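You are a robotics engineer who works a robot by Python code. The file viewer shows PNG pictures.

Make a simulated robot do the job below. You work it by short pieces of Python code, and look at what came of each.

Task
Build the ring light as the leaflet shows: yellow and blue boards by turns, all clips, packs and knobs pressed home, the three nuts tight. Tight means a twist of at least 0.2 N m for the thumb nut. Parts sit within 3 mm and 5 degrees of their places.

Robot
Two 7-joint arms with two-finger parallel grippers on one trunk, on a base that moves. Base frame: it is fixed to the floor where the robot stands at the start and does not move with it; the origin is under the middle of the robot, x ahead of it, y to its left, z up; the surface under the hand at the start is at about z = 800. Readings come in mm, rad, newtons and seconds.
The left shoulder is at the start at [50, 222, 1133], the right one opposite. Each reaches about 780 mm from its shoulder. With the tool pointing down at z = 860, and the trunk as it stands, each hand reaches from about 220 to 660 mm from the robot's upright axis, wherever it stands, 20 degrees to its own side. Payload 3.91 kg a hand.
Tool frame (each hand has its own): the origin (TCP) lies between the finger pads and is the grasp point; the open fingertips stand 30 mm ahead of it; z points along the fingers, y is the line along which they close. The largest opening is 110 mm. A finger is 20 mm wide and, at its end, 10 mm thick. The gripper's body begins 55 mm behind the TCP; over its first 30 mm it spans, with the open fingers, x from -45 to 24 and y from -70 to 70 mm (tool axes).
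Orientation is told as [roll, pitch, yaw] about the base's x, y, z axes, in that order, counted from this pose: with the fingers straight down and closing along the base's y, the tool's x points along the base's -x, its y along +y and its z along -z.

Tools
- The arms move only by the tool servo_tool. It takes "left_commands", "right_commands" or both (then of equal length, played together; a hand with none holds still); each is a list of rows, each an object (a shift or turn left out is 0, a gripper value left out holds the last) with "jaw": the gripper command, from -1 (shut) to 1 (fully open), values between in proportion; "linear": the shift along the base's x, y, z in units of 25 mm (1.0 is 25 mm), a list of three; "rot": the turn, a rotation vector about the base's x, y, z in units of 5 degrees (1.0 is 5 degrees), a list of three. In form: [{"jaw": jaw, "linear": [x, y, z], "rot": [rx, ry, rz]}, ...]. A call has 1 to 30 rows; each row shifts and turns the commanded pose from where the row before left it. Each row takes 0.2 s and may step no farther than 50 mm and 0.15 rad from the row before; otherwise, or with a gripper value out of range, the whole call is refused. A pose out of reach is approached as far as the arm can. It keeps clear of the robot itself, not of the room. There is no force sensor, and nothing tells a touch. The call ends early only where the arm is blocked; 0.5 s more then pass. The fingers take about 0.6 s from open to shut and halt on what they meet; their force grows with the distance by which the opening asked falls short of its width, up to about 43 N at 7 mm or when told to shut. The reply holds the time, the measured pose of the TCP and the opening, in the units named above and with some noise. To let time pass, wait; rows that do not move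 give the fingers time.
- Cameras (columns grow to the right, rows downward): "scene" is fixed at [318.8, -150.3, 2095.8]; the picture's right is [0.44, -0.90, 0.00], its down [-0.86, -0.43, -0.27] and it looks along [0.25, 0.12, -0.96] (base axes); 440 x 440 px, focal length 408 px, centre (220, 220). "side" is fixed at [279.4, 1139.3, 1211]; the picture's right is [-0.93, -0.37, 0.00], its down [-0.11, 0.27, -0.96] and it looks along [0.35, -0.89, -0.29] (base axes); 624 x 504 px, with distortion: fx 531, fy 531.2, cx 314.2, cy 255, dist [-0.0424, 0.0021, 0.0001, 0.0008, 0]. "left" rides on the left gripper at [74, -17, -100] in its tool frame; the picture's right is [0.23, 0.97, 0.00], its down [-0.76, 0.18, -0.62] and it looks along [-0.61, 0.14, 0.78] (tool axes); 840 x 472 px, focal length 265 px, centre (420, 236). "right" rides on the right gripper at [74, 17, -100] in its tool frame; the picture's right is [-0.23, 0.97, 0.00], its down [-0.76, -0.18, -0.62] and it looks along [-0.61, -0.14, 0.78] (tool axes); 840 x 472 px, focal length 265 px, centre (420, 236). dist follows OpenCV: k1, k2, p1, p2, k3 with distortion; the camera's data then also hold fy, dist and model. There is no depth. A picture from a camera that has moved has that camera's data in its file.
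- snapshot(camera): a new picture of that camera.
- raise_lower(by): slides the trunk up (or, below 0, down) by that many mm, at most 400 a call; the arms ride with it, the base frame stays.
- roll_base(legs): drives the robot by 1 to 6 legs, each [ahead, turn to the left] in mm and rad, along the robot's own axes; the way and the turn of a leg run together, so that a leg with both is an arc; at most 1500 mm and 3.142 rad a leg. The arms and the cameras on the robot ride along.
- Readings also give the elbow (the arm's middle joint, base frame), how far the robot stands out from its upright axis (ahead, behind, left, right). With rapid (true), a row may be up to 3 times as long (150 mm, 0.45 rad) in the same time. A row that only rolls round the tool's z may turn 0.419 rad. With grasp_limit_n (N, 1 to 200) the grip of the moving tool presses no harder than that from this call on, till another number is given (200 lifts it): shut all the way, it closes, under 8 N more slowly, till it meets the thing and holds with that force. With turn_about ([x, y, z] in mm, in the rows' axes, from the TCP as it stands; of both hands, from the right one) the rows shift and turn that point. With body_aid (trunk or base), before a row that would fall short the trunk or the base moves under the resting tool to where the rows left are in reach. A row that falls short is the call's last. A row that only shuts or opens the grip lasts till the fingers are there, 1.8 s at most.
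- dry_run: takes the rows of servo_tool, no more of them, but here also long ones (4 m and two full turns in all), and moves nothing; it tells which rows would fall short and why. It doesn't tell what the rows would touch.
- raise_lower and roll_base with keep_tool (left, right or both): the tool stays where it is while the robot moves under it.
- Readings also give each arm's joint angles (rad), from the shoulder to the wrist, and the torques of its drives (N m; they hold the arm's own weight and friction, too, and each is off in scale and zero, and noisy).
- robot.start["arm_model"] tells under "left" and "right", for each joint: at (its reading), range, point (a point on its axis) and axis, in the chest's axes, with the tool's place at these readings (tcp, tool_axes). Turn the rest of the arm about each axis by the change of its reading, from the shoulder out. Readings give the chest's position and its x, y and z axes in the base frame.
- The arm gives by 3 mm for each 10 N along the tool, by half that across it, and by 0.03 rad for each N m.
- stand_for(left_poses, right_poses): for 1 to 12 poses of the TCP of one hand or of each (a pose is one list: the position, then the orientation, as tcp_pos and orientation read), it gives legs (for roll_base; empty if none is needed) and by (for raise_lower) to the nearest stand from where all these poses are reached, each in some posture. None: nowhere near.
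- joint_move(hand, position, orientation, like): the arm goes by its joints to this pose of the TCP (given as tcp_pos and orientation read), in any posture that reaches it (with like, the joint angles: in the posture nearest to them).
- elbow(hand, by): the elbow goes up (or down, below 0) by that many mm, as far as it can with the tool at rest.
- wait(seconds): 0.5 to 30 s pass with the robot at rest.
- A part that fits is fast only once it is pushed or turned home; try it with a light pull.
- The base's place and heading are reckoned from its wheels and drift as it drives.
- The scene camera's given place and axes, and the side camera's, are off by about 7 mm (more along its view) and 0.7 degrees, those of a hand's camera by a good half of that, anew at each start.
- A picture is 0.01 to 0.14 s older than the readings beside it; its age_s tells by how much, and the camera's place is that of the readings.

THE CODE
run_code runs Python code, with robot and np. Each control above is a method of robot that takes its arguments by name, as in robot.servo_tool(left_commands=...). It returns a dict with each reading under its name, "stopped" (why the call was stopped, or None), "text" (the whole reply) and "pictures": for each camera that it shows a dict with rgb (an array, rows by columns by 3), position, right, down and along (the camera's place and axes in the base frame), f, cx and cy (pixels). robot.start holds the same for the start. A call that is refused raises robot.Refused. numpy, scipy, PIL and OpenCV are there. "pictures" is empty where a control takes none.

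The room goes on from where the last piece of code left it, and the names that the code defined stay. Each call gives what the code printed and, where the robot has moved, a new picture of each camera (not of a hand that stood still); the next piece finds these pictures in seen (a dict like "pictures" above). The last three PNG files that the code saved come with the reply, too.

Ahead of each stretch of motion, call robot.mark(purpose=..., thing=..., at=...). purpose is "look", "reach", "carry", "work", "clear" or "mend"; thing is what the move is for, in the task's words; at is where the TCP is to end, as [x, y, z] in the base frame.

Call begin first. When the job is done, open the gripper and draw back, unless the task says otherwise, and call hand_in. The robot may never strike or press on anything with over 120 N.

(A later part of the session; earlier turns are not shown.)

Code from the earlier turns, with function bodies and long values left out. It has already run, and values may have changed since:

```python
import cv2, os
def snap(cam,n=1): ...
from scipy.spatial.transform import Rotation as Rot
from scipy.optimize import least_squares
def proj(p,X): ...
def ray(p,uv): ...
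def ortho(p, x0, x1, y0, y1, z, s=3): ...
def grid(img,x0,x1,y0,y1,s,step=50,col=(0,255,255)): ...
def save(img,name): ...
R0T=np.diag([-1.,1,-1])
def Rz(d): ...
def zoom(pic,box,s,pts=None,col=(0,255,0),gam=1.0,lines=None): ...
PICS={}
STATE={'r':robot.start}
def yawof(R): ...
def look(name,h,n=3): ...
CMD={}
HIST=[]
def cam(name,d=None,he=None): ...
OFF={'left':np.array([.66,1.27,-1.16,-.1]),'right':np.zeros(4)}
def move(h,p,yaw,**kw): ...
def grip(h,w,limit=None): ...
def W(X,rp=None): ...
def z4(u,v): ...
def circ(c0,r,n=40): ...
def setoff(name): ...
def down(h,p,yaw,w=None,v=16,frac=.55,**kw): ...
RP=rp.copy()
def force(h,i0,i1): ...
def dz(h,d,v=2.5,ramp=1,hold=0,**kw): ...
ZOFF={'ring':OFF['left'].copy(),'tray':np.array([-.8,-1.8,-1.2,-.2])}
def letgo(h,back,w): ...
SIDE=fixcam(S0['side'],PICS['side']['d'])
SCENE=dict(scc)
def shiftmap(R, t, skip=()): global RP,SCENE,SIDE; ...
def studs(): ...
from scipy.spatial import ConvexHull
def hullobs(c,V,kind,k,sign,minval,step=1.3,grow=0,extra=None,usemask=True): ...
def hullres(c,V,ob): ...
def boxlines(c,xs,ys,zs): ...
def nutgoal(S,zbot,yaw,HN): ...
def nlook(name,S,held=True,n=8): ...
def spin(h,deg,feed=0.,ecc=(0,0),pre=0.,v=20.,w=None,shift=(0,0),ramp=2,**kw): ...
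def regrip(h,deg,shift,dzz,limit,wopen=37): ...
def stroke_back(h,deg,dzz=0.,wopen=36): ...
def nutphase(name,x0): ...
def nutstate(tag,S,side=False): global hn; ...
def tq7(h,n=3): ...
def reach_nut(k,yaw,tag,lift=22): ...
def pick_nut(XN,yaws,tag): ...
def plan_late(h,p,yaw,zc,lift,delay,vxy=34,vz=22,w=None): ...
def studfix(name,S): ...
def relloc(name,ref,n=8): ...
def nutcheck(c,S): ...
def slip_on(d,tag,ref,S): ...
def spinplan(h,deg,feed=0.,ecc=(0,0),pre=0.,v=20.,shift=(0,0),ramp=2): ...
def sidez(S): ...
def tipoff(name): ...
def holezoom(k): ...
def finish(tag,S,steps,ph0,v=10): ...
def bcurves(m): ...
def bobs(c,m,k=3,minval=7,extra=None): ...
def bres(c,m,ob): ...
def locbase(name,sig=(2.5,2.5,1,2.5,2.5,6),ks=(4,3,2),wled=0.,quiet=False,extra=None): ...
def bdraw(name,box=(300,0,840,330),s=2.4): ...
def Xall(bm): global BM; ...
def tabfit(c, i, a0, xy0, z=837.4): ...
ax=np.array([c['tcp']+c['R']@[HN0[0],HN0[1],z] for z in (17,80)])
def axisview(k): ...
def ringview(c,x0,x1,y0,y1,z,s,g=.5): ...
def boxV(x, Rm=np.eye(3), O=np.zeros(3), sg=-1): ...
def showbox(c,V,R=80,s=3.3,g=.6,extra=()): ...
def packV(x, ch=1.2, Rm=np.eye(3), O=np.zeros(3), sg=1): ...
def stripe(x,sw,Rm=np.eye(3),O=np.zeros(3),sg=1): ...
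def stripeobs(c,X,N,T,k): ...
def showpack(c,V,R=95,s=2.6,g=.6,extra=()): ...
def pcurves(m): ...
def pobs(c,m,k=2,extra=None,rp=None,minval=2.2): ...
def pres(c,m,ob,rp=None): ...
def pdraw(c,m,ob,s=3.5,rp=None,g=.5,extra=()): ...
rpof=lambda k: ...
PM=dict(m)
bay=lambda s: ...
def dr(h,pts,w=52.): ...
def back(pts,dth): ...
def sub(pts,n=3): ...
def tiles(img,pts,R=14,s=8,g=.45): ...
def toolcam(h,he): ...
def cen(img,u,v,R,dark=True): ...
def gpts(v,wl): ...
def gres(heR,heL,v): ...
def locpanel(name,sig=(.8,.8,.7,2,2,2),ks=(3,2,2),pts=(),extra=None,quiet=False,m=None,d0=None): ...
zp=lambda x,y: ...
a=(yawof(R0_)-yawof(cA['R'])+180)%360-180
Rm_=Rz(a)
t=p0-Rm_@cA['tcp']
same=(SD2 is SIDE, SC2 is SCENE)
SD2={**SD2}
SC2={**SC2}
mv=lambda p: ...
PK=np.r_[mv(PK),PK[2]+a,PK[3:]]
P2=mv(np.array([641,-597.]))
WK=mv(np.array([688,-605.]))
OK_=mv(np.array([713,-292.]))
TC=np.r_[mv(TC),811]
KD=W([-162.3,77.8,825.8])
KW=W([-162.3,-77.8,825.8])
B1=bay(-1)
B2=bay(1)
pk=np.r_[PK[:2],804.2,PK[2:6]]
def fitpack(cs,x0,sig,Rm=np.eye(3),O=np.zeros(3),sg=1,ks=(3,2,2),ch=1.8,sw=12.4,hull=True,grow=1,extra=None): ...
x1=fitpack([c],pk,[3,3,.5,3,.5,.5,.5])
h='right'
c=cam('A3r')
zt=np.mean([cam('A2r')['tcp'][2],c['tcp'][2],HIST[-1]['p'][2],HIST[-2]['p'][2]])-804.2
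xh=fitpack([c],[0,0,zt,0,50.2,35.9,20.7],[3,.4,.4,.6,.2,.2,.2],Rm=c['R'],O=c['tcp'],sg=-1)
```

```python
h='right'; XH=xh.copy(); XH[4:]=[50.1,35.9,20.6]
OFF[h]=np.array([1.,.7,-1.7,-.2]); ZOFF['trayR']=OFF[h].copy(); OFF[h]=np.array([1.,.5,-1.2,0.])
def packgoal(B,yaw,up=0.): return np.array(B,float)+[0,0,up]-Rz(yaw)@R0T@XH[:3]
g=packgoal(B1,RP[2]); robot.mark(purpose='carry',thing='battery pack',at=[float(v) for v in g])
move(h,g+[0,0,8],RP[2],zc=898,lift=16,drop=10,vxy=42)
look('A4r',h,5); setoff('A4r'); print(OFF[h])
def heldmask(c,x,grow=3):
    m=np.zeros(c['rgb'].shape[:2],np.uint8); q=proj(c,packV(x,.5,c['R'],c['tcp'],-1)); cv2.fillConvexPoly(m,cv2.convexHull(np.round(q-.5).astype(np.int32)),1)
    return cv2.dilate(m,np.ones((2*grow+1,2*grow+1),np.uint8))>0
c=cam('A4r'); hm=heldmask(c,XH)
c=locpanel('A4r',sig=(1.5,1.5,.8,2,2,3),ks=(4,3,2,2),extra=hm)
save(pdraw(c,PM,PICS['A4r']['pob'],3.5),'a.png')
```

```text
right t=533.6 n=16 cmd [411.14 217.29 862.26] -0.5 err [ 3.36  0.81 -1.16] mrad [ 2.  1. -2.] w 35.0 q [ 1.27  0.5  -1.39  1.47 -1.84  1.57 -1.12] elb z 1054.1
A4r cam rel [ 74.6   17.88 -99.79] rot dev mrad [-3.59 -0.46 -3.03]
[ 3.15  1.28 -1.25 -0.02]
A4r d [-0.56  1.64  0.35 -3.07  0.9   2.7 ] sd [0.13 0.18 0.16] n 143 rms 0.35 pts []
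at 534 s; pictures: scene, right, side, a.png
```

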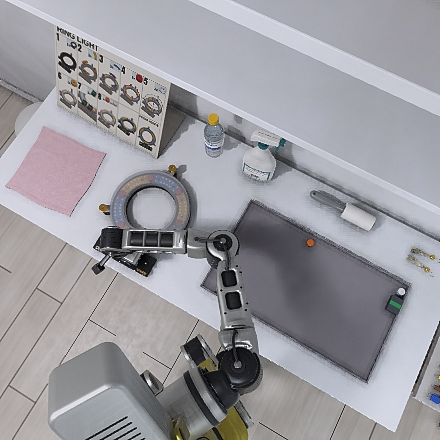

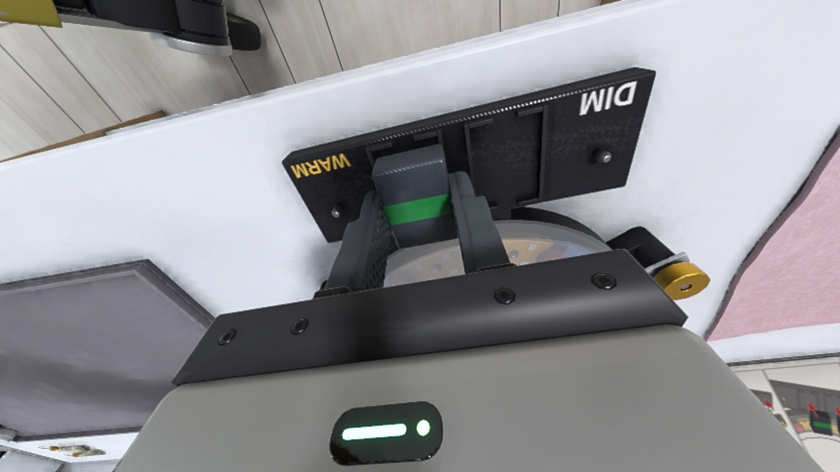

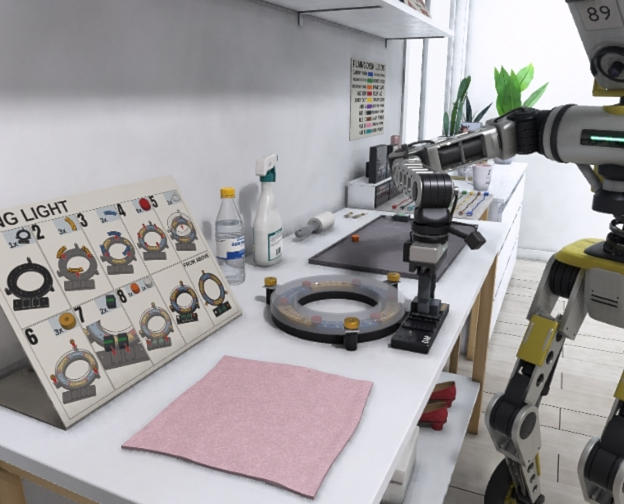

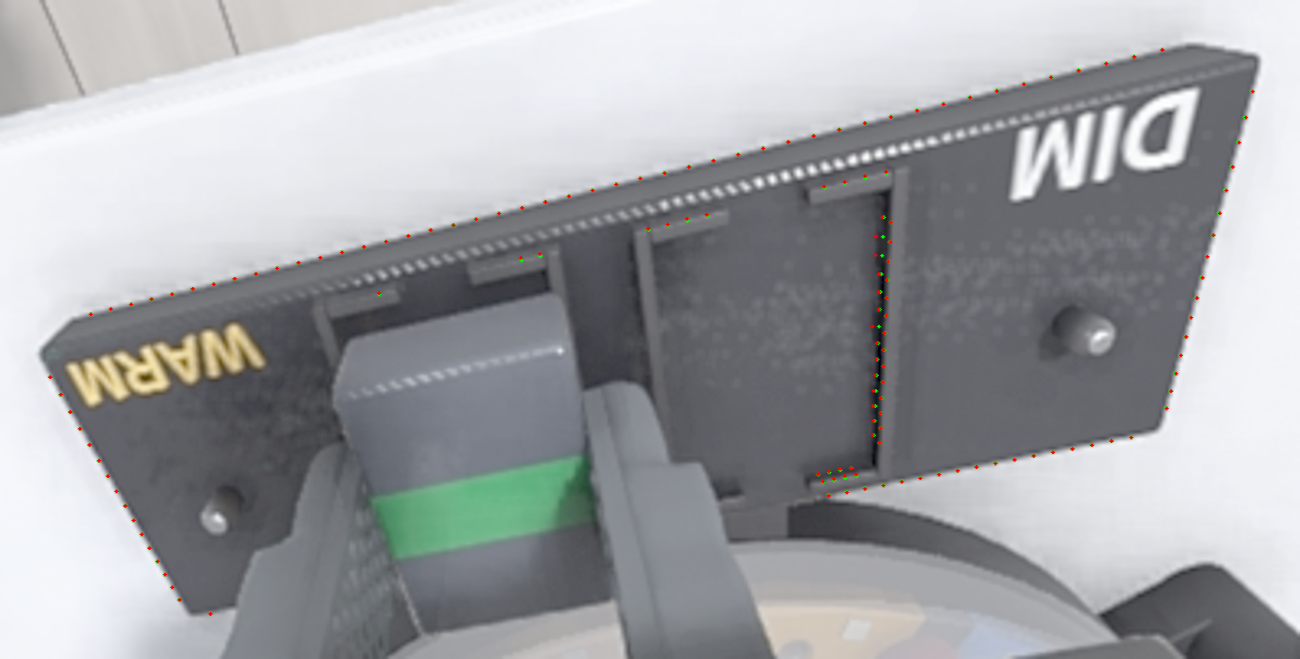

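```python
def panelview(c,z,x0=-205,x1=-128,y0=-55,y1=95,s=9,g=.5,rects=(),circs=()):
    xs=np.arange(x1,x0,-1/s)-.5/s; ys=np.arange(y1,y0,-1/s)-.5/s; Y,X=np.meshgrid(ys,xs)
    uv=proj(c,W(np.stack([X.ravel(),Y.ravel(),np.full(X.size,z)],1))); m_=(uv-.5).reshape(X.shape+(2,)).astype(np.float32)
    im=cv2.remap(c['rgb'],m_[...,0],m_[...,1],cv2.INTER_CUBIC); im=np.ascontiguousarray((255*np.clip(im/150.,0,1)**g).astype(np.uint8))
    px=lambda x,y:(int(round(((y1-y)*s-.5)*16)),int(round(((x1-x)*s-.5)*16)))
    for (cx,cy,ax,ay,col) in rects: cv2.rectangle(im,px(cx+ax,cy+ay),px(cx-ax,cy-ay),col,1,cv2.LINE_AA,4)
    for (cx,cy,r_,col) in circs: cv2.circle(im,px(cx,cy),int(r_*s*16),col,1,cv2.LINE_AA,4)
    return im
def toring(X): return (np.array(X,float)-[RP[0],RP[1],0])@Rz(RP[2])
c=cam('A4r'); xh=fitpack([c],XH,[3,.4,.05,.6,.02,.02,.02],Rm=c['R'],O=c['tcp'],sg=-1)
pb=toring(c['tcp']+c['R']@XH[:3]); print('pack bottom centre in ring',pb,'yaw rel',yawof(c['R'])-RP[2],'bay',PM['bx'],-PM['by'])
im=panelview(c,819.3,rects=[(PM['bx'],s_*PM['by'],25.05,17.95,(0,255,0)) for s_ in (-1,1)],g=.8)
save(im,'a.png')
def prof1(c,z,axis,lo,hi,o0,o1):
    u=np.arange(lo,hi,.25); v=np.linspace(o0,o1,15); U,V=np.meshgrid(u,v)
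    X=np.stack([U.ravel(),V.ravel()] if axis==0 else [V.ravel(),U.ravel()],1); uv=proj(c,W(np.c_[X,np.full(len(X),z)])); m_=(uv-.5).reshape(U.shape+(2,)).astype(np.float32)
    return u,cv2.remap(c['rgb'].astype(np.float32).mean(2),m_[...,0],m_[...,1],cv2.INTER_CUBIC).mean(0)
import matplotlib; matplotlib.use('Agg'); import matplotlib.pyplot as plt
fig,ax=plt.subplots(3,1,figsize=(13,9))
ax[0].plot(*prof1(c,819.3,1,-55,55,-190,-187)); ax[0].plot(*prof1(c,819.3,1,-5,55,-183,-172))
for yy in ((12,19),(35,42),(-19,-12),(-42,-35)): ax[1].plot(*prof1(c,819.3,0,-202,-183,*yy),label=str(yy))
ax[2].plot(*prof1(c,819.3,0,-150,-130,35,42)); ax[1].legend()
for a_ in ax: a_.grid(which='both'); a_.minorticks_on()
fig.savefig('b.png',dpi=90); plt.close(fig)
```

```text
pack [ 0.23  0.57 36.76  0.16 50.1  35.9  20.6 ] sd [0.05 0.08 0.05 0.18 0.02 0.02 0.02] n [75] [27]
pack bottom centre in ring [-165.45  -24.52  824.6 ] yaw rel 0.13038174687323145 bay -166.95556284718052 -26.980267035739274
Traceback (most recent call last):
  File "code184", line 18, in <module>
    import matplotlib; matplotlib.use('Agg'); import matplotlib.pyplot as plt
    ^^^^^^^^^^^^^^^^^
ModuleNotFoundError: No module named 'matplotlib'
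at 534 s; pictures: a.png
```

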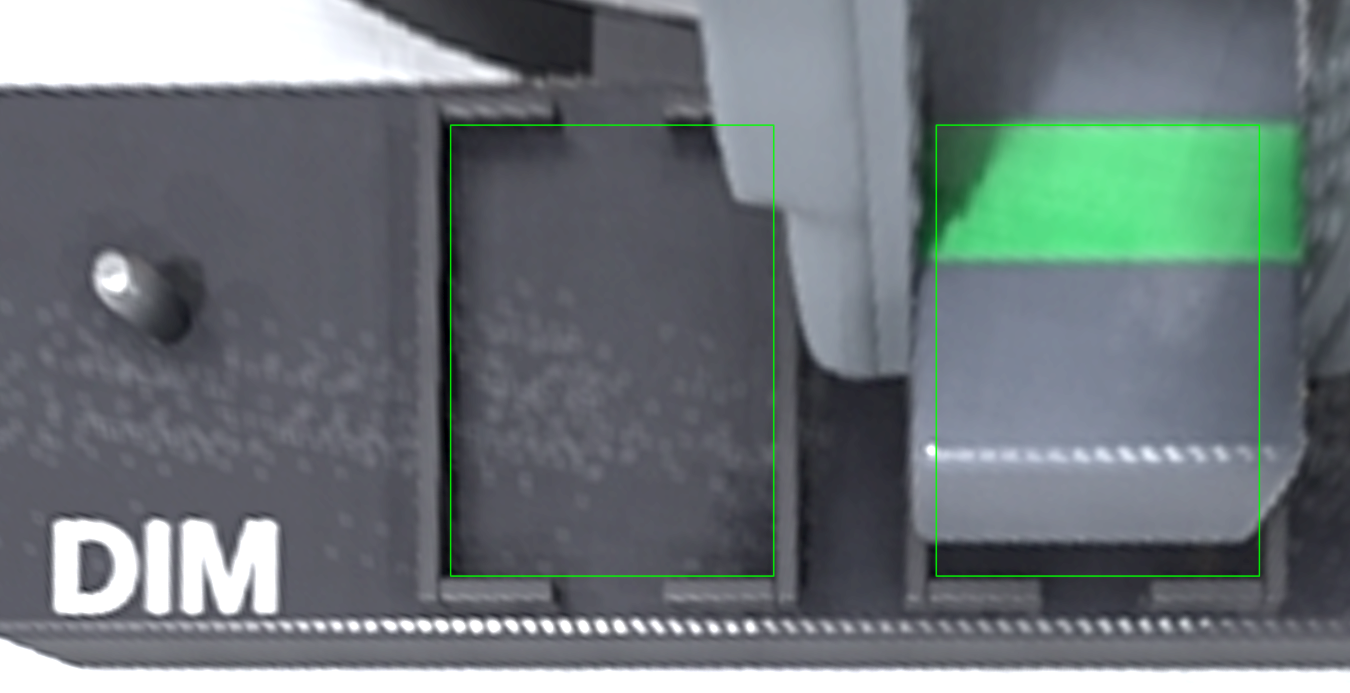

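```python
BAY={-1:np.array([-166.8,-26.7,816.3]),1:np.array([-166.8,27.3,816.3])}
def packrel(name,s_,n=4,extra=None,take=True):
    if take: look(name,h,n)
    c=cam(name); hm=heldmask(c,XH)
    if extra is not None: hm=hm|extra(c)
    c=locpanel(name,sig=(1.5,1.5,.8,2.5,2.5,3),ks=(4,3,2,2),extra=hm); setoff(name)
    e=toring(c['tcp']+c['R']@XH[:3])-BAY[s_]; dy=(yawof(c['R'])-RP[2]+90)%180-90
    X,N,T=stripe(XH,12.4,c['R'],c['tcp'],-1); i,ee,nn=stripeobs(c,X,N,T,3); rr=((ee-proj(c,X[i]))*nn).sum(1); sl=rr[i<14].mean()-rr[i>=14].mean()
    print(name,'pack - seat',e,'yaw %.2f'%dy,'tilt mrad',np.round(1000*Rot.from_matrix(c['R']@(Rz(yawof(c['R']))@R0T).T).as_rotvec()[:2]),'OFF',OFF[h],'stripe shift px %.2f'%(sl/2))
    return e,dy
e,dy=packrel('A4r',-1,take=False)
gl=packgoal(W(BAY[-1]),RP[2])
down(h,gl+[0,0,4.6],RP[2],v=2.5,frac=.8,dry=False)
e,dy=packrel('A5r',-1)
save(panelview(cam('A5r'),819.3,rects=[(*BAY[s_][:2],25.05,17.95,(0,255,0)) for s_ in (-1,1)],g=.8),'a.png')
```

```text
A4r d [-0.54  1.71  0.37 -3.89  1.26  2.45] sd [0.15 0.19 0.16] n 143 rms 0.34 pts []
A4r pack - seat [1.36 2.22 8.32] yaw 0.12 tilt mrad [-0.  2.] OFF [ 2.61  2.99 -0.88  0.12] stripe shift px -0.03
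right t=534.5 n=2 cmd [409.69 215.09 858.54] -0.6 err [ 0.91  0.01 -1.04] mrad [2. 3. 0.] w 35.0 q [ 1.26  0.5  -1.4   1.49 -1.84  1.56 -1.11] elb z 1052.7
A5r cam rel [  72.     17.71 -100.75] rot dev mrad [-0.29 -1.55  0.41]
A5r d [-0.03  2.43 -0.41 -1.84  0.12  3.83] sd [0.14 0.17 0.15] n 141 rms 0.36 pts []
A5r pack - seat [-0.98 -0.27  4.34] yaw 0.10 tilt mrad [0. 2.] OFF [ 1.71  2.72 -1.14  0.21] stripe shift px 0.03
at 534 s; pictures: scene, right, side, a.png
```

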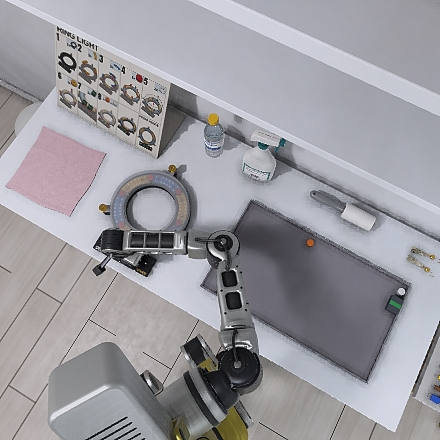

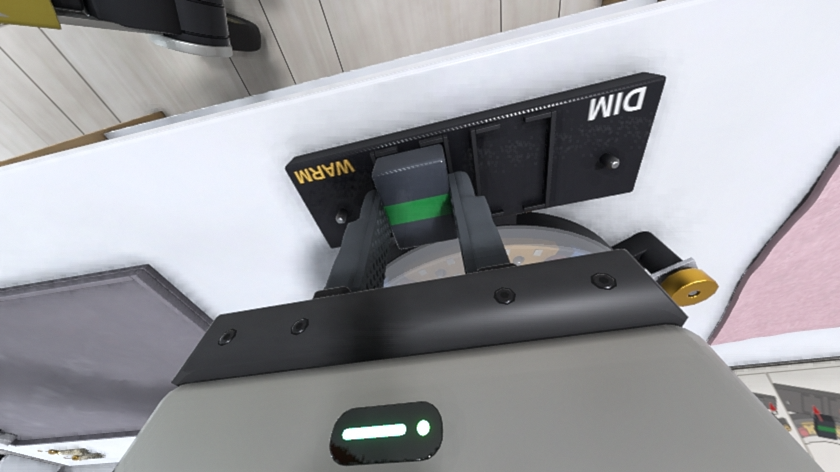

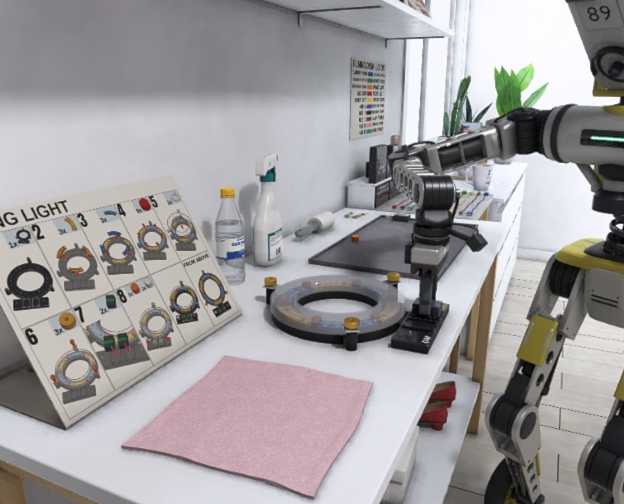

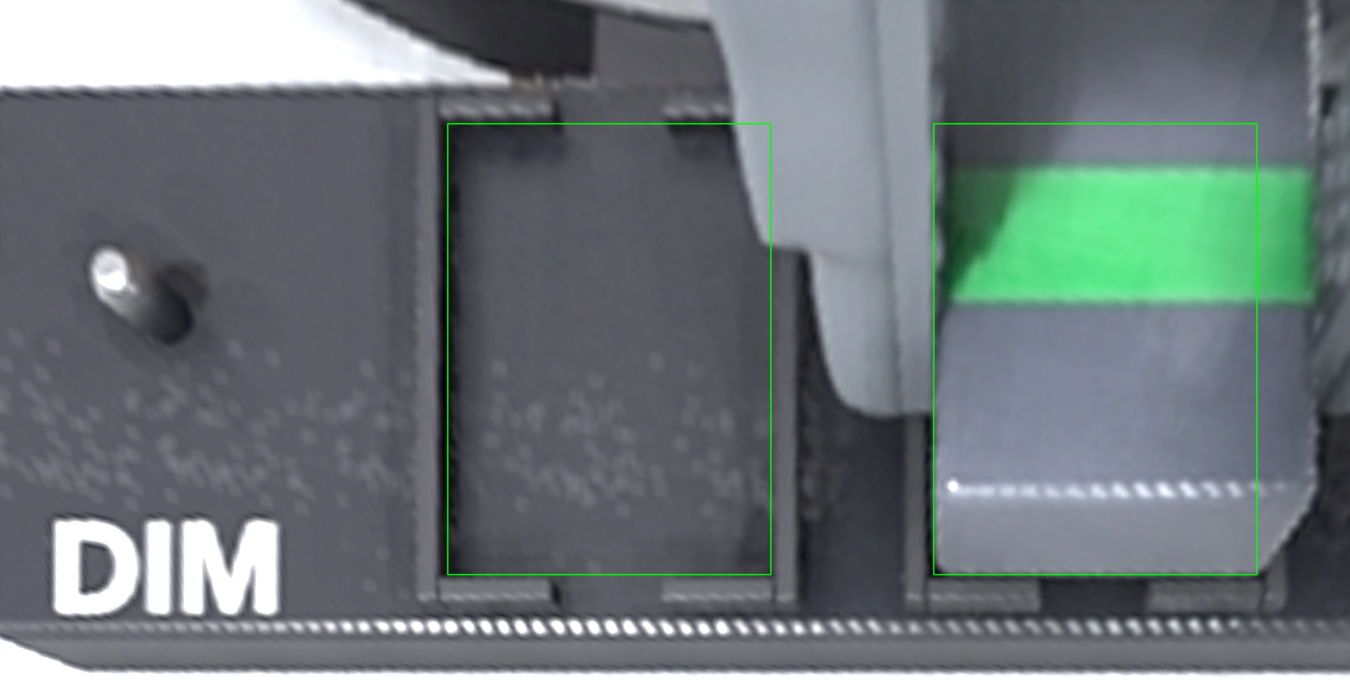

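```python
gl=packgoal(W(BAY[-1]),RP[2]); robot.mark(purpose='work',thing='battery pack',at=[float(v) for v in gl])
OFF0=OFF[h].copy(); i0=len(HIST)-1
down(h,gl+[-.1,0,-2.2],RP[2]+.1,v=2.5,frac=.3,dry=False)
e,dy=packrel('A6r',-1); print('give',OFF[h][2]-OFF0[2],'F',force(h,i0,-1))
save(zoom(cam('A6r'),(330,110,560,270),5,gam=.5),'a.png')
```

```text
right t=535.6 n=4 cmd [410.48 215.35 852.  ] -0.6 err [2.32 1.15 1.3 ] mrad [2. 1. 0.] w 35.0 q [ 1.25  0.5  -1.4   1.48 -1.85  1.55 -1.11] elb z 1053.0
A6r cam rel [  74.89   17.38 -100.79] rot dev mrad [-1.06 -0.92 -1.13]
A6r d [-0.26  1.57 -0.06 -1.82  0.3   3.06] sd [0.13 0.17 0.15] n 138 rms 0.39 pts []
A6r pack - seat [-0.12  0.21  0.5 ] yaw 0.10 tilt mrad [1. 1.] OFF [1.73 2.91 1.57 0.21] stripe shift px 0.00
give 2.703094052217125 F [ 0.26  1.86 -4.89  0.03 -0.01  0.03]
at 536 s; pictures: scene, right, side, a.png
```

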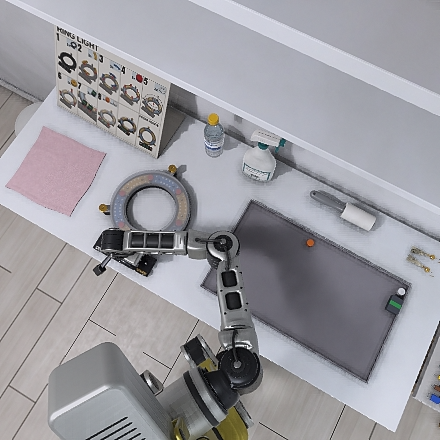

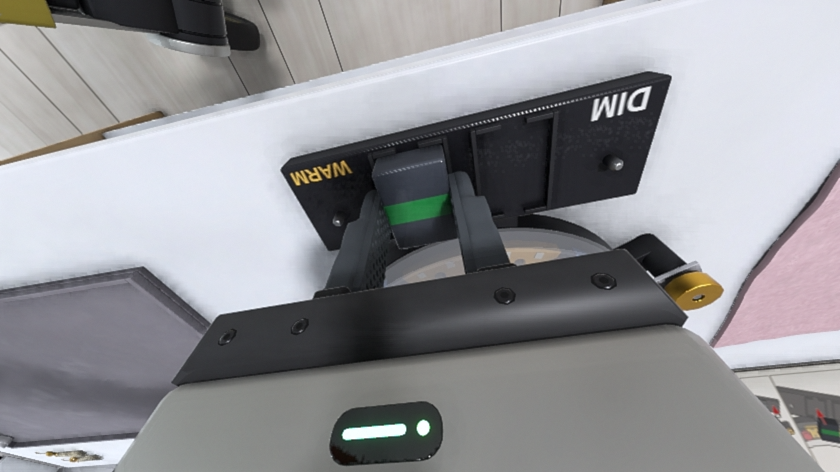

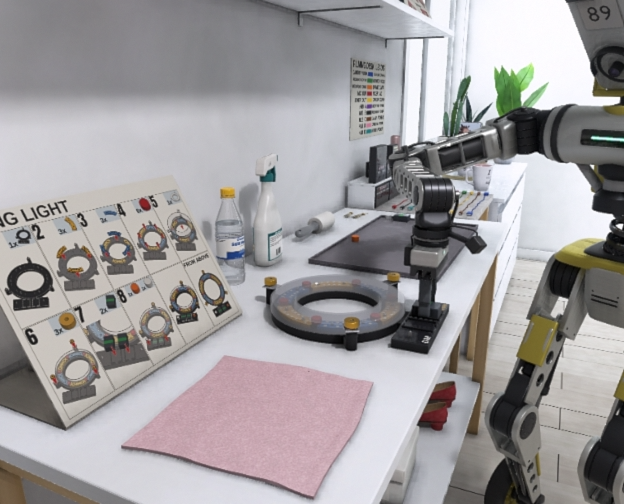

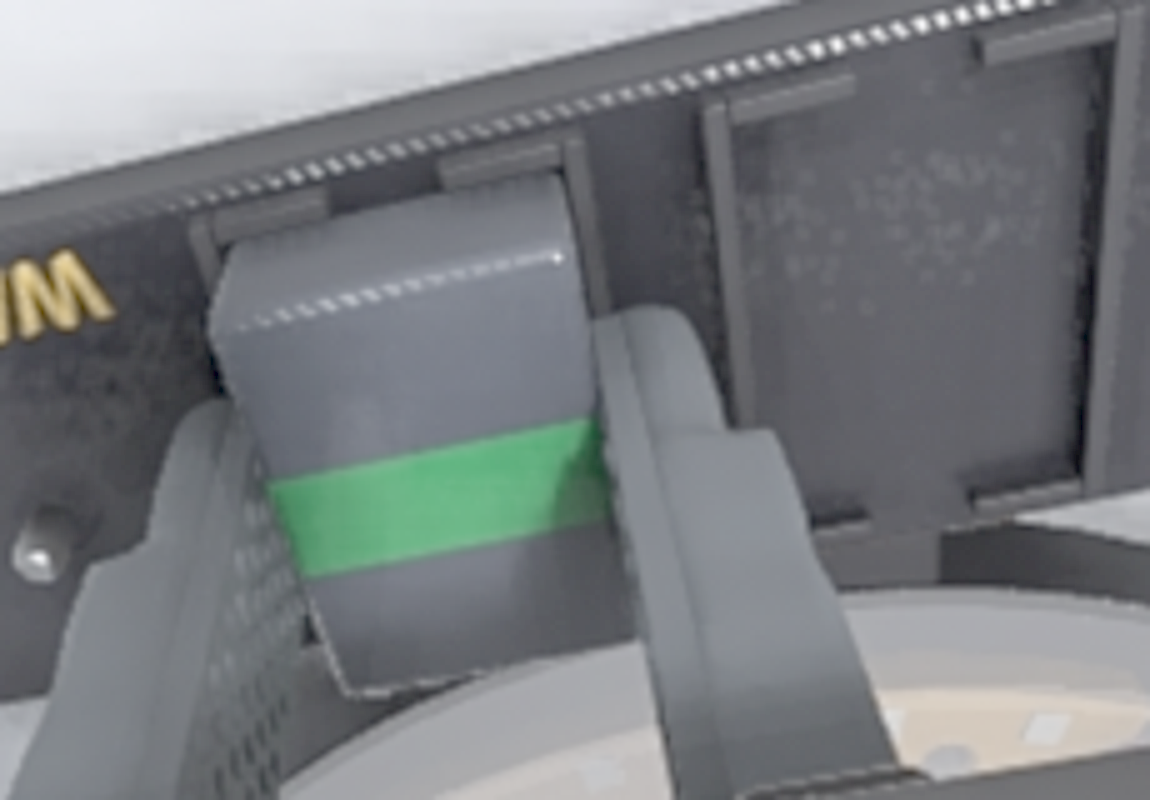

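```python
dz(h,-5.5,v=2.5,hold=1)
e,dy=packrel('A7r',-1); print('give',OFF[h][2]-OFF0[2],'F',force(h,i0,-1))
save(zoom(cam('A7r'),(330,110,560,270),5,gam=.5),'a.png')
```

```text
right t=536.6 n=5 cmd [410.48 215.35 846.5 ] -0.6 err [2.32 1.15 6.8 ] mrad [2. 1. 0.] w 35.0 q [ 1.25  0.5  -1.4   1.47 -1.85  1.55 -1.11] elb z 1053.0
A7r cam rel [  74.89   17.38 -100.79] rot dev mrad [-1.29 -0.94 -0.93]
A7r d [-0.25  1.55 -0.07 -1.77  0.29  3.19] sd [0.13 0.17 0.15] n 138 rms 0.39 pts []
A7r pack - seat [-0.11  0.2   0.49] yaw 0.10 tilt mrad [1. 1.] OFF [1.74 2.89 7.06 0.21] stripe shift px -0.01
give 8.193586473533742 F [ -0.68   4.48 -15.     0.03   0.03  -0.02]
at 537 s; pictures: scene, side, a.png
```

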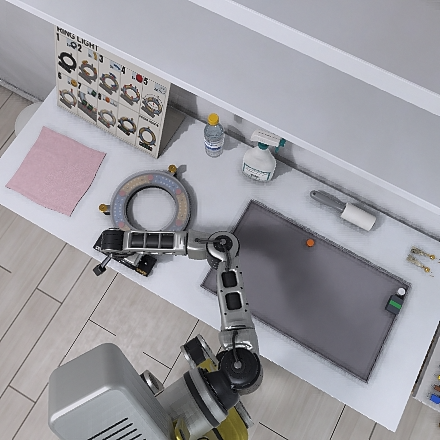

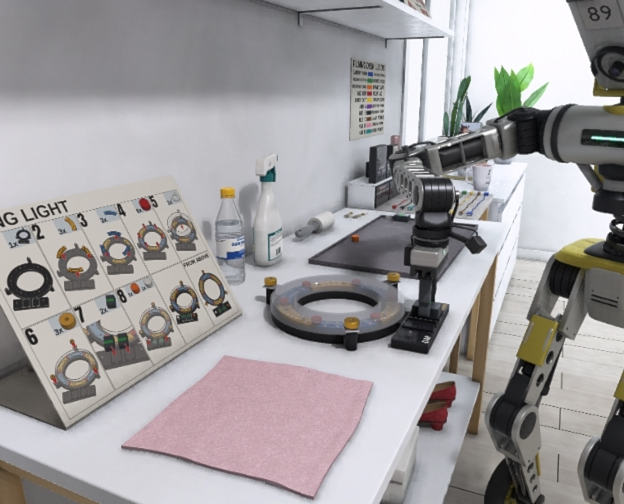

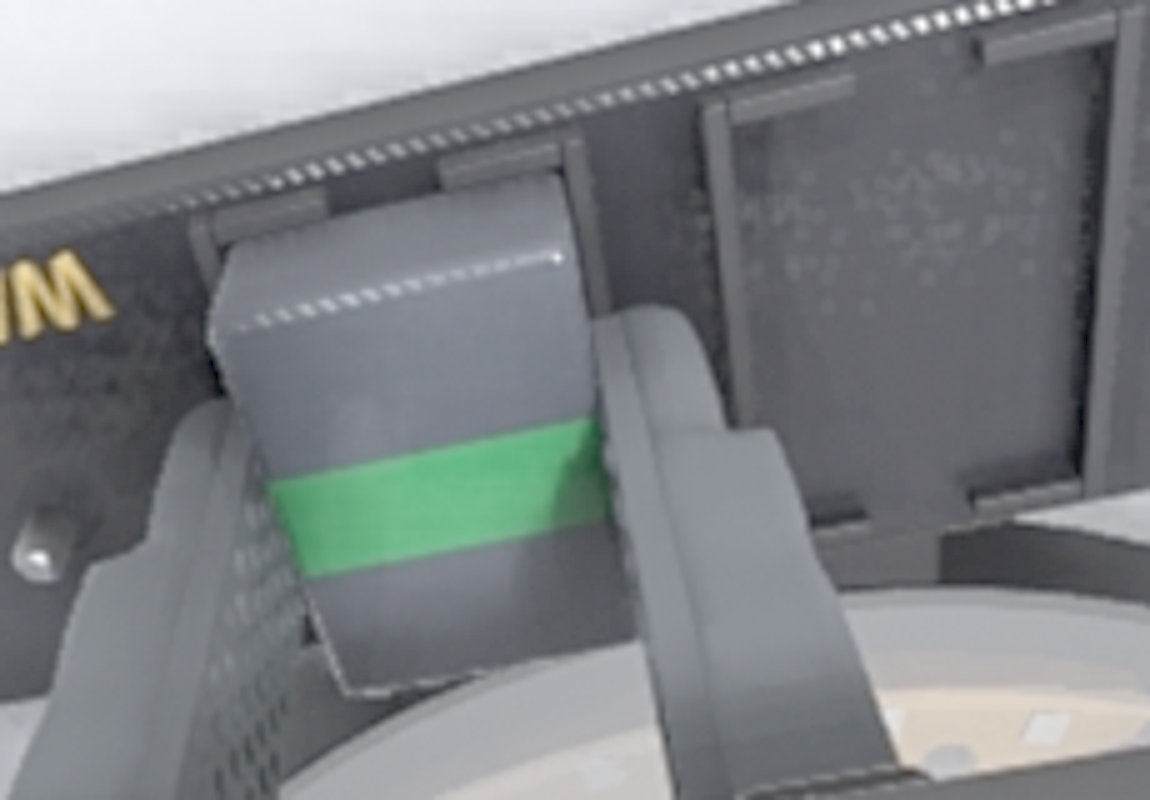

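```python
dz(h,10.7,v=2.8)
e,dy=packrel('A8r',-1); print('give',OFF[h][2]-OFF0[2],'F',force(h,i0,-1))
save(zoom(cam('A8r'),(330,110,560,270),5,gam=.5),'a.png')
```

```text
right t=537.7 n=5 cmd [410.48 215.35 857.2 ] -0.6 err [ 2.32  1.15 -3.9 ] mrad [ 2. -0.  0.] w 35.0 q [ 1.25  0.5  -1.4   1.48 -1.85  1.56 -1.11] elb z 1052.5
A8r cam rel [  74.79   17.38 -100.87] rot dev mrad [-1.38 -0.35 -0.77]
A8r d [-0.3   1.57 -0.09 -2.22  0.49  3.21] sd [0.13 0.17 0.15] n 139 rms 0.35 pts []
A8r pack - seat [-0.11  0.2   0.5 ] yaw 0.09 tilt mrad [0. 0.] OFF [ 1.72  2.91 -3.64  0.21] stripe shift px -0.01
give -2.504739368297578 F [-1.99 -2.75  2.99  0.08 -0.09 -0.04]
at 538 s; pictures: scene, side, a.png
```

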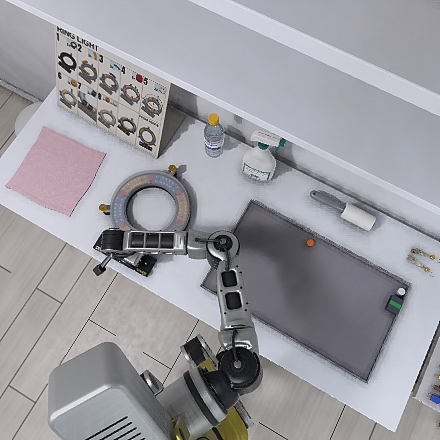

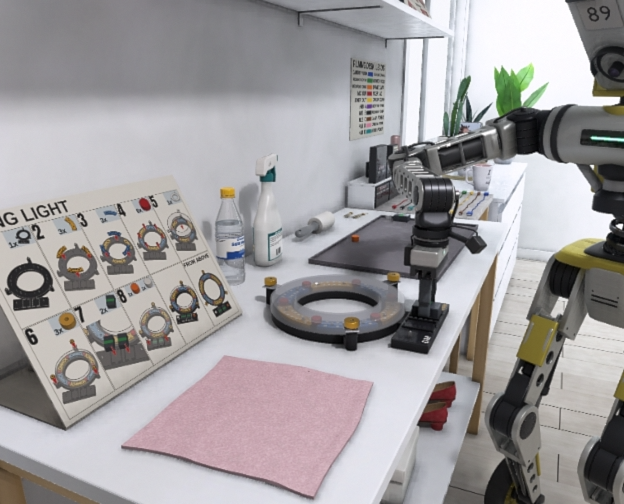

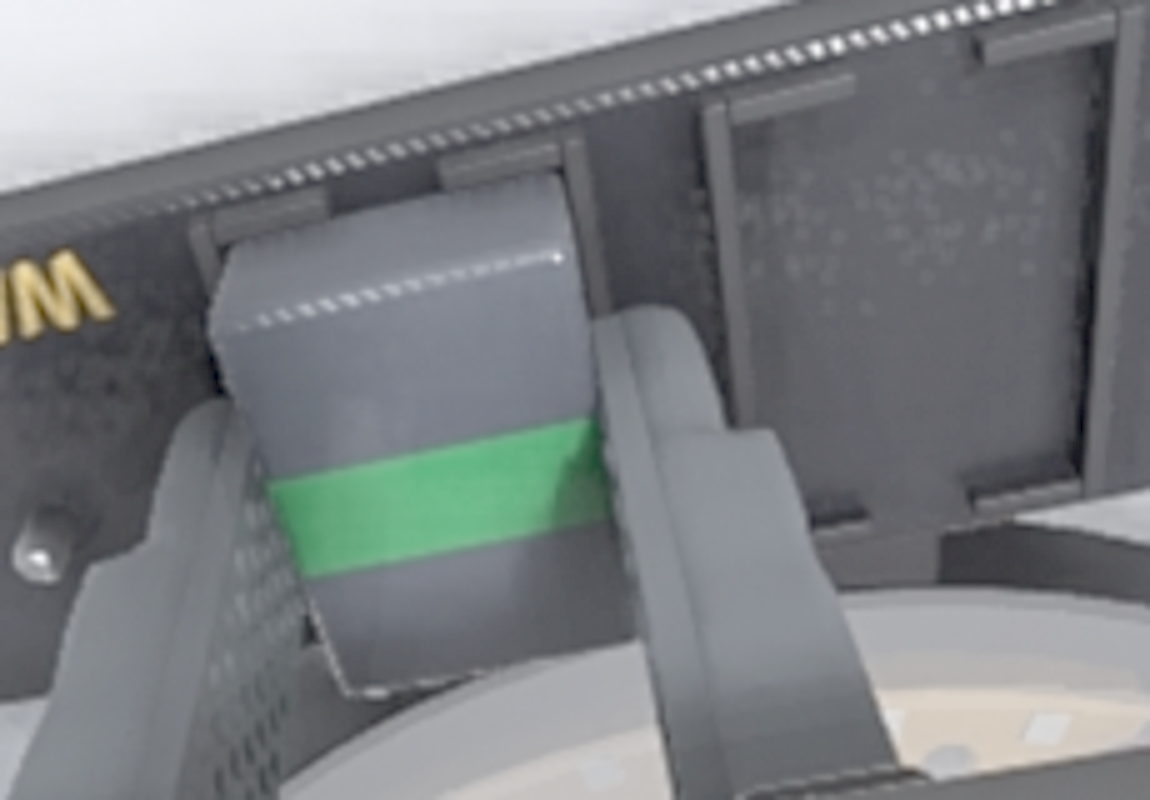

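```python
dz(h,1.3,v=2.)
e,dy=packrel('A9r',-1); print('give',OFF[h][2]-OFF0[2],'F',force(h,i0,-1))
# where are pack 2 and the white knob, from the pictures so far
SC2['rgb']=snap('scene',8)['rgb']
ims=[]
pk2=np.array([*P2,804.2,-1,50.1,35.9,20.6])
for n in ('A1r','A2r'):
    c=cam(n); u=proj(c,[*P2,815])[0]; ims.append(zoom(c,(u[0]-60,u[1]-35,u[0]+70,u[1]+40),5,gam=.55,lines=[proj(c,circ([*WK,822],11.5))]+[proj(c,packV(pk2,1.8))[ConvexHull(proj(c,packV(pk2,1.8))).vertices]]))
save(np.hstack([i[:370,:640] for i in ims]),'a.png')
im=ortho(SC2,600,760,-660,-500,822,5); save(grid(im,600,760,-660,-500,5,20),'b.png')
```

```text
right t=538.1 n=1 cmd [410.48 215.35 858.5 ] -0.6 err [ 2.32  1.15 -5.2 ] mrad [2. 1. 0.] w 35.0 q [ 1.25  0.5  -1.4   1.48 -1.85  1.56 -1.11] elb z 1052.5
A9r cam rel [  74.89   17.38 -100.79] rot dev mrad [-1.07 -0.98 -0.79]
A9r d [-0.26  1.56 -0.07 -1.95  0.19  2.99] sd [0.13 0.17 0.14] n 138 rms 0.36 pts []
A9r pack - seat [-0.11  0.19  0.5 ] yaw 0.08 tilt mrad [1. 1.] OFF [ 1.73  2.89 -4.93  0.19] stripe shift px 0.04
give -3.7994627545525645 F [-1.87 -4.26  7.12  0.07 -0.1  -0.04]
at 538 s; pictures: scene, side, a.png, b.png
```

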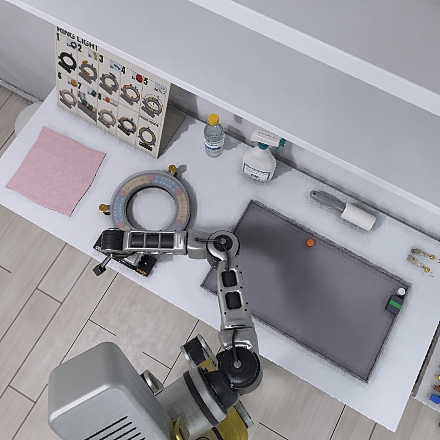

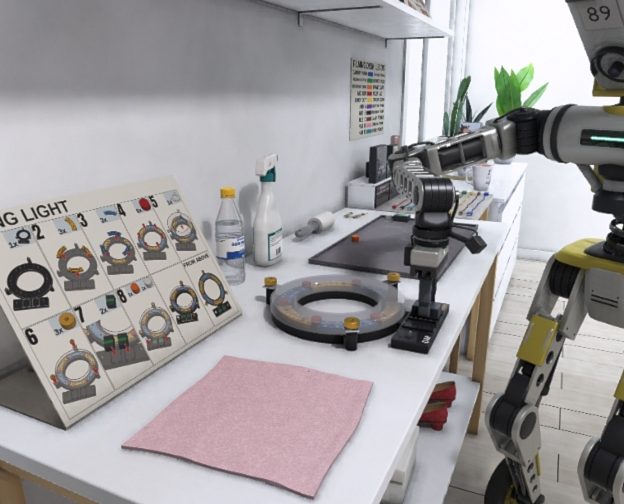

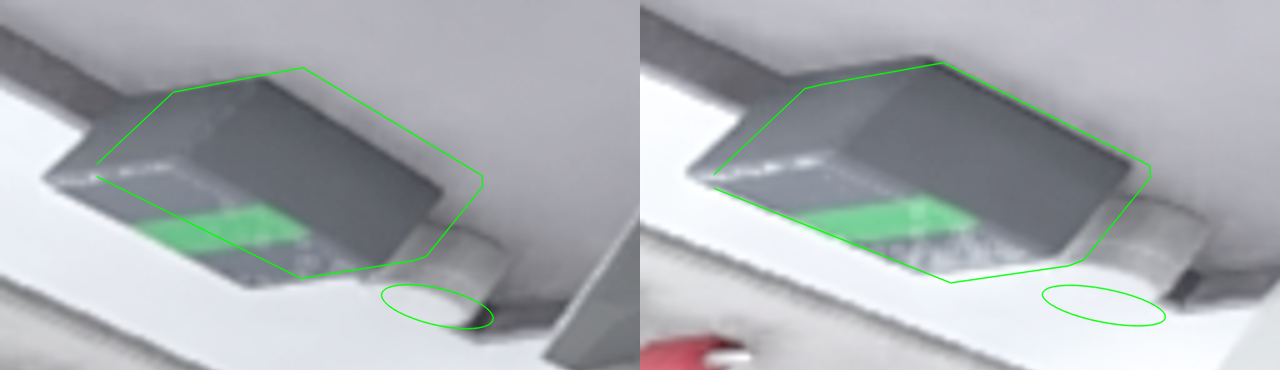

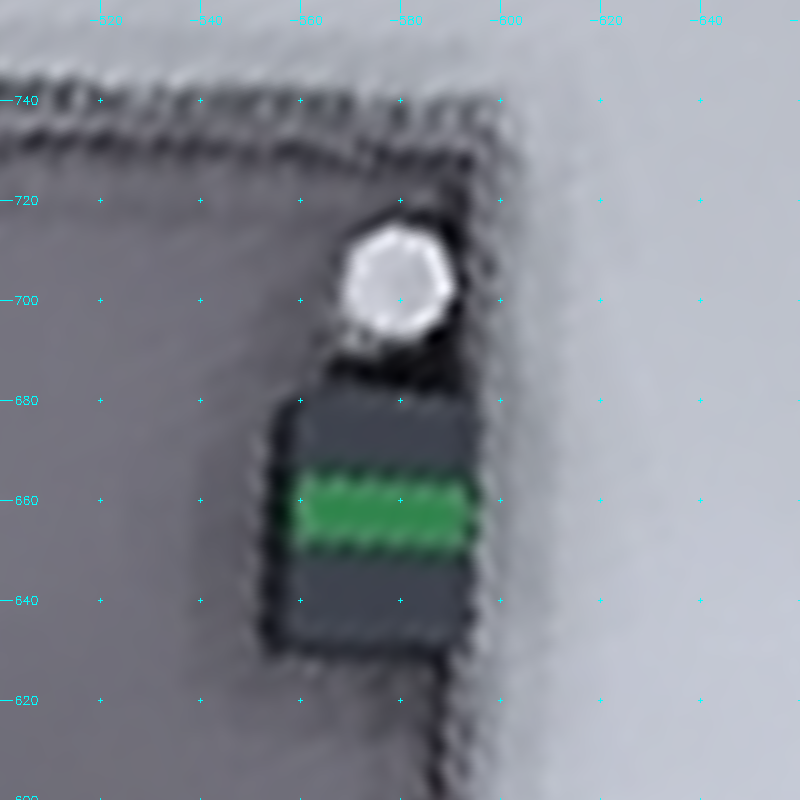

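```python
h='right'; ZOFF['panelR']=np.array([1.73,2.9,-1.14,.2])
robot.mark(purpose='clear',thing='battery pack',at=[412.,218.,890.])
letgo(h,3.6,48)
print('opening',STATE['r']['right_grip_width'])
assert STATE['r']['right_grip_width']>44
OFF[h]=np.array([0,0,-1.5,0.])
robot.mark(purpose='reach',thing='battery pack',at=[657.,-576.,846.])
move(h,[657,-576,872],-181.5,zc=900,lift=22,drop=0,vxy=42)
look('B1r',h,5); setoff('B1r'); print(OFF[h]); c=cam('B1r')
pk2=np.array([657,-576,804.2,-1.5,50.1,35.9,20.6])
save(showpack(c,packV(pk2,1.8),R=110,s=4.5,extra=[circ([*WK,822],11.5)]),'a.png')
```

```text
right t=538.8 n=2 cmd [410.48 215.35 854.9 ] -0.6 err [ 0.82  0.15 -2.4 ] mrad [ 2. -0.  0.] w 48.0 q [ 1.25  0.5  -1.4   1.48 -1.85  1.55 -1.11] elb z 1049.4
opening 48.0
right t=544.2 n=25 cmd [ 657.  -576.   873.5] -181.5 err [ 0.8  0.5 -2.4] mrad [ 1. -3.  1.] w 48.0 q [ 1.35  2.3  -1.95  1.09 -1.16  1.17 -0.24] elb z 1164.6
B1r cam rel [  74.44   16.11 -100.19] rot dev mrad [ 0.16 -1.13 -0.25]
[ 0.96  0.85 -2.3   0.04]
at 544 s; pictures: scene, right, side, a.png
```

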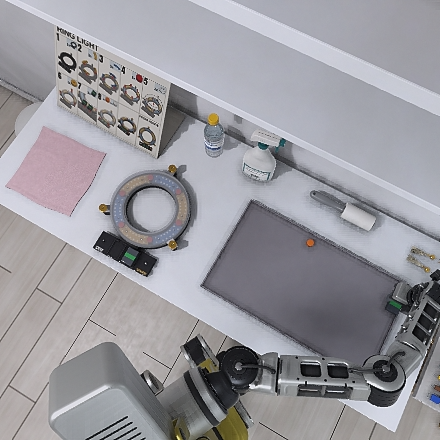

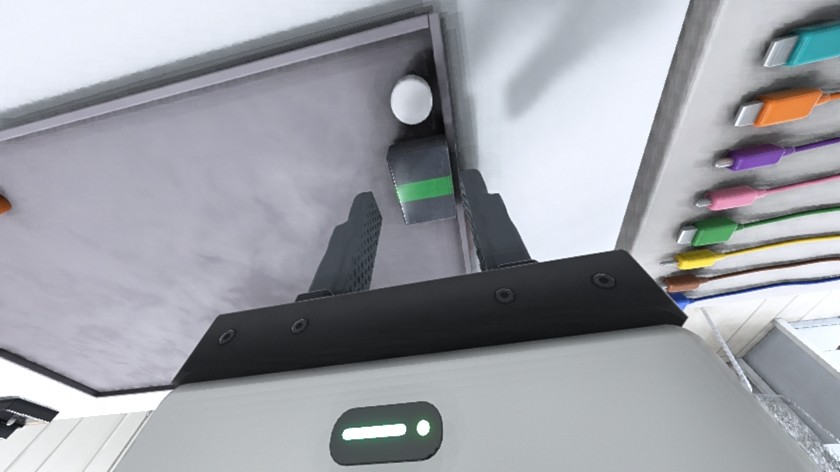

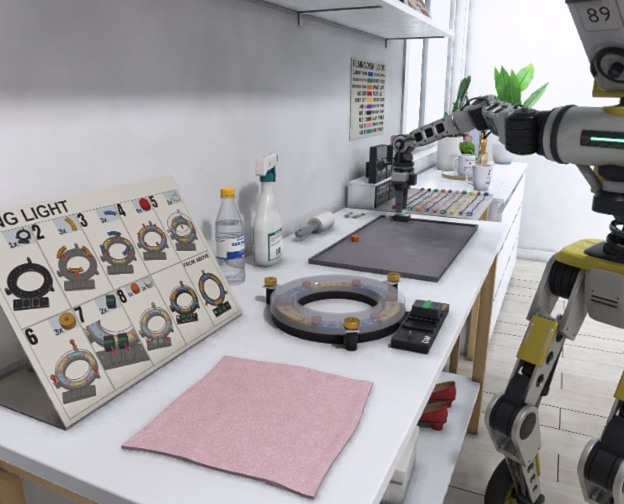

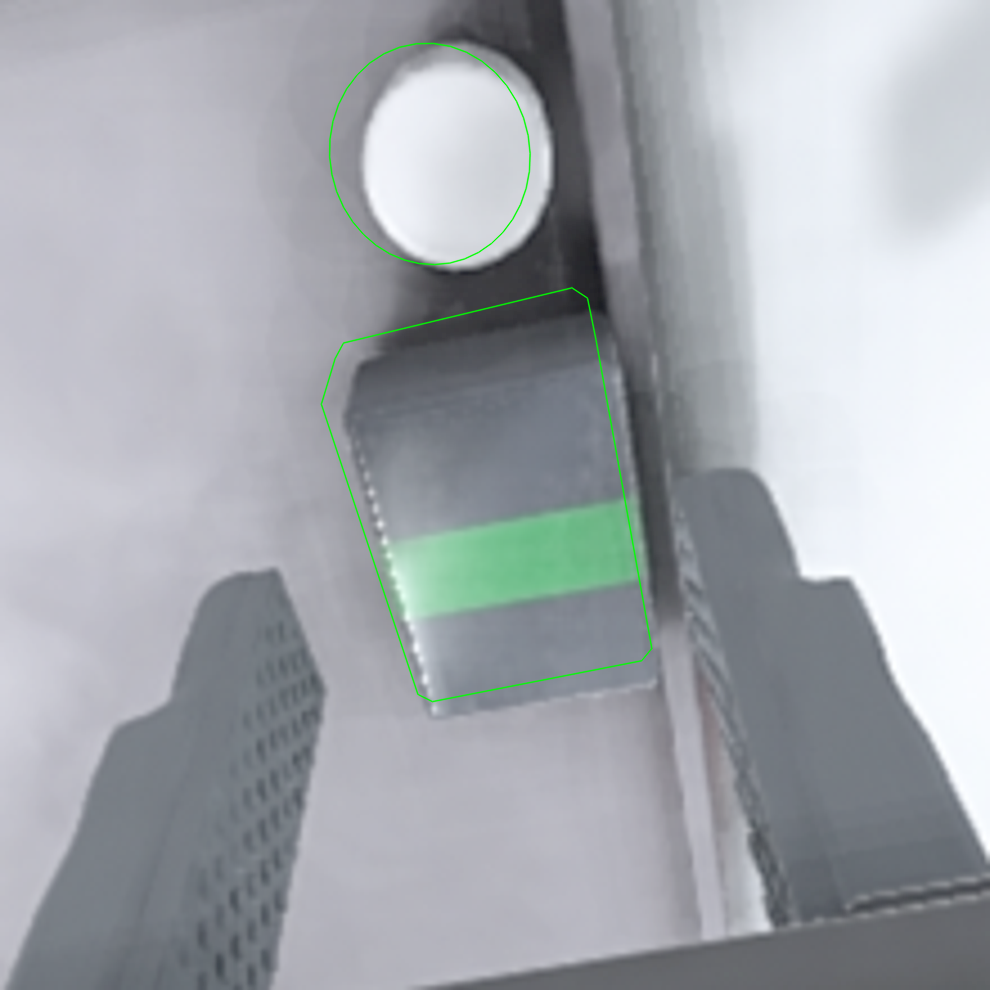

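```python
c=cam('B1r'); x3=fitpack([c],[654,-578,804.2,-2.5,50.1,35.9,20.6],[3,3,.5,3,.1,.1,.1],ks=(4,3,2,2))
save(showpack(c,packV(x3,1.8),R=70,s=6),'a.png')
def tri(obs):
    A=np.zeros((3,3));b_=np.zeros(3)
    for c_,uv in obs:
        d=ray(c_,np.array(uv,float)); d=d/np.linalg.norm(d); M=np.eye(3)-np.outer(d,d); A+=M; b_+=M@c_['position']
    X=np.linalg.solve(A,b_); return X,[np.round(proj(c_,X)[0]-uv,1) for c_,uv in obs]
print(tri([(cam('Ze'),(330,51.3)),(cam('A0r'),(354,70))]))
# the left rim seen from several places, rectified at z=812
ims=[]
for n in ('A0r','A1r','A2r','Ze','A4r'):
    im=ortho(cam(n),470,520,-35,15,812,5); im=(255*(im/255.)**.7).astype(np.uint8); ims.append(grid(np.ascontiguousarray(im),470,520,-35,15,5,10)); print(n,cam(n)['position'])
save(np.hstack(ims),'b.png')
save(grid(ortho(c,560,760,-625,-535,812,5),560,760,-625,-535,5,10),'c.png')
```

```text
pack [ 653.22 -576.56  803.93   -3.51   50.16   35.75   20.61] sd [0.17 0.06 0.33 0.16 0.1  0.09 0.1 ] n [152] [28]
(array([438.55, -22.88, 812.04]), [array([ 0.1, -0.2]), array([-0.1,  0.1])])
A0r [ 363.14   -2.55 1143.12]
A1r [ 475.94 -174.59  973.05]
A2r [ 477.26 -171.13  942.44]
Ze [ 393.62   39.25 1082.06]
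A4r [340.39 238.47 963.19]
at 544 s; pictures: a.png, b.png, c.png
```

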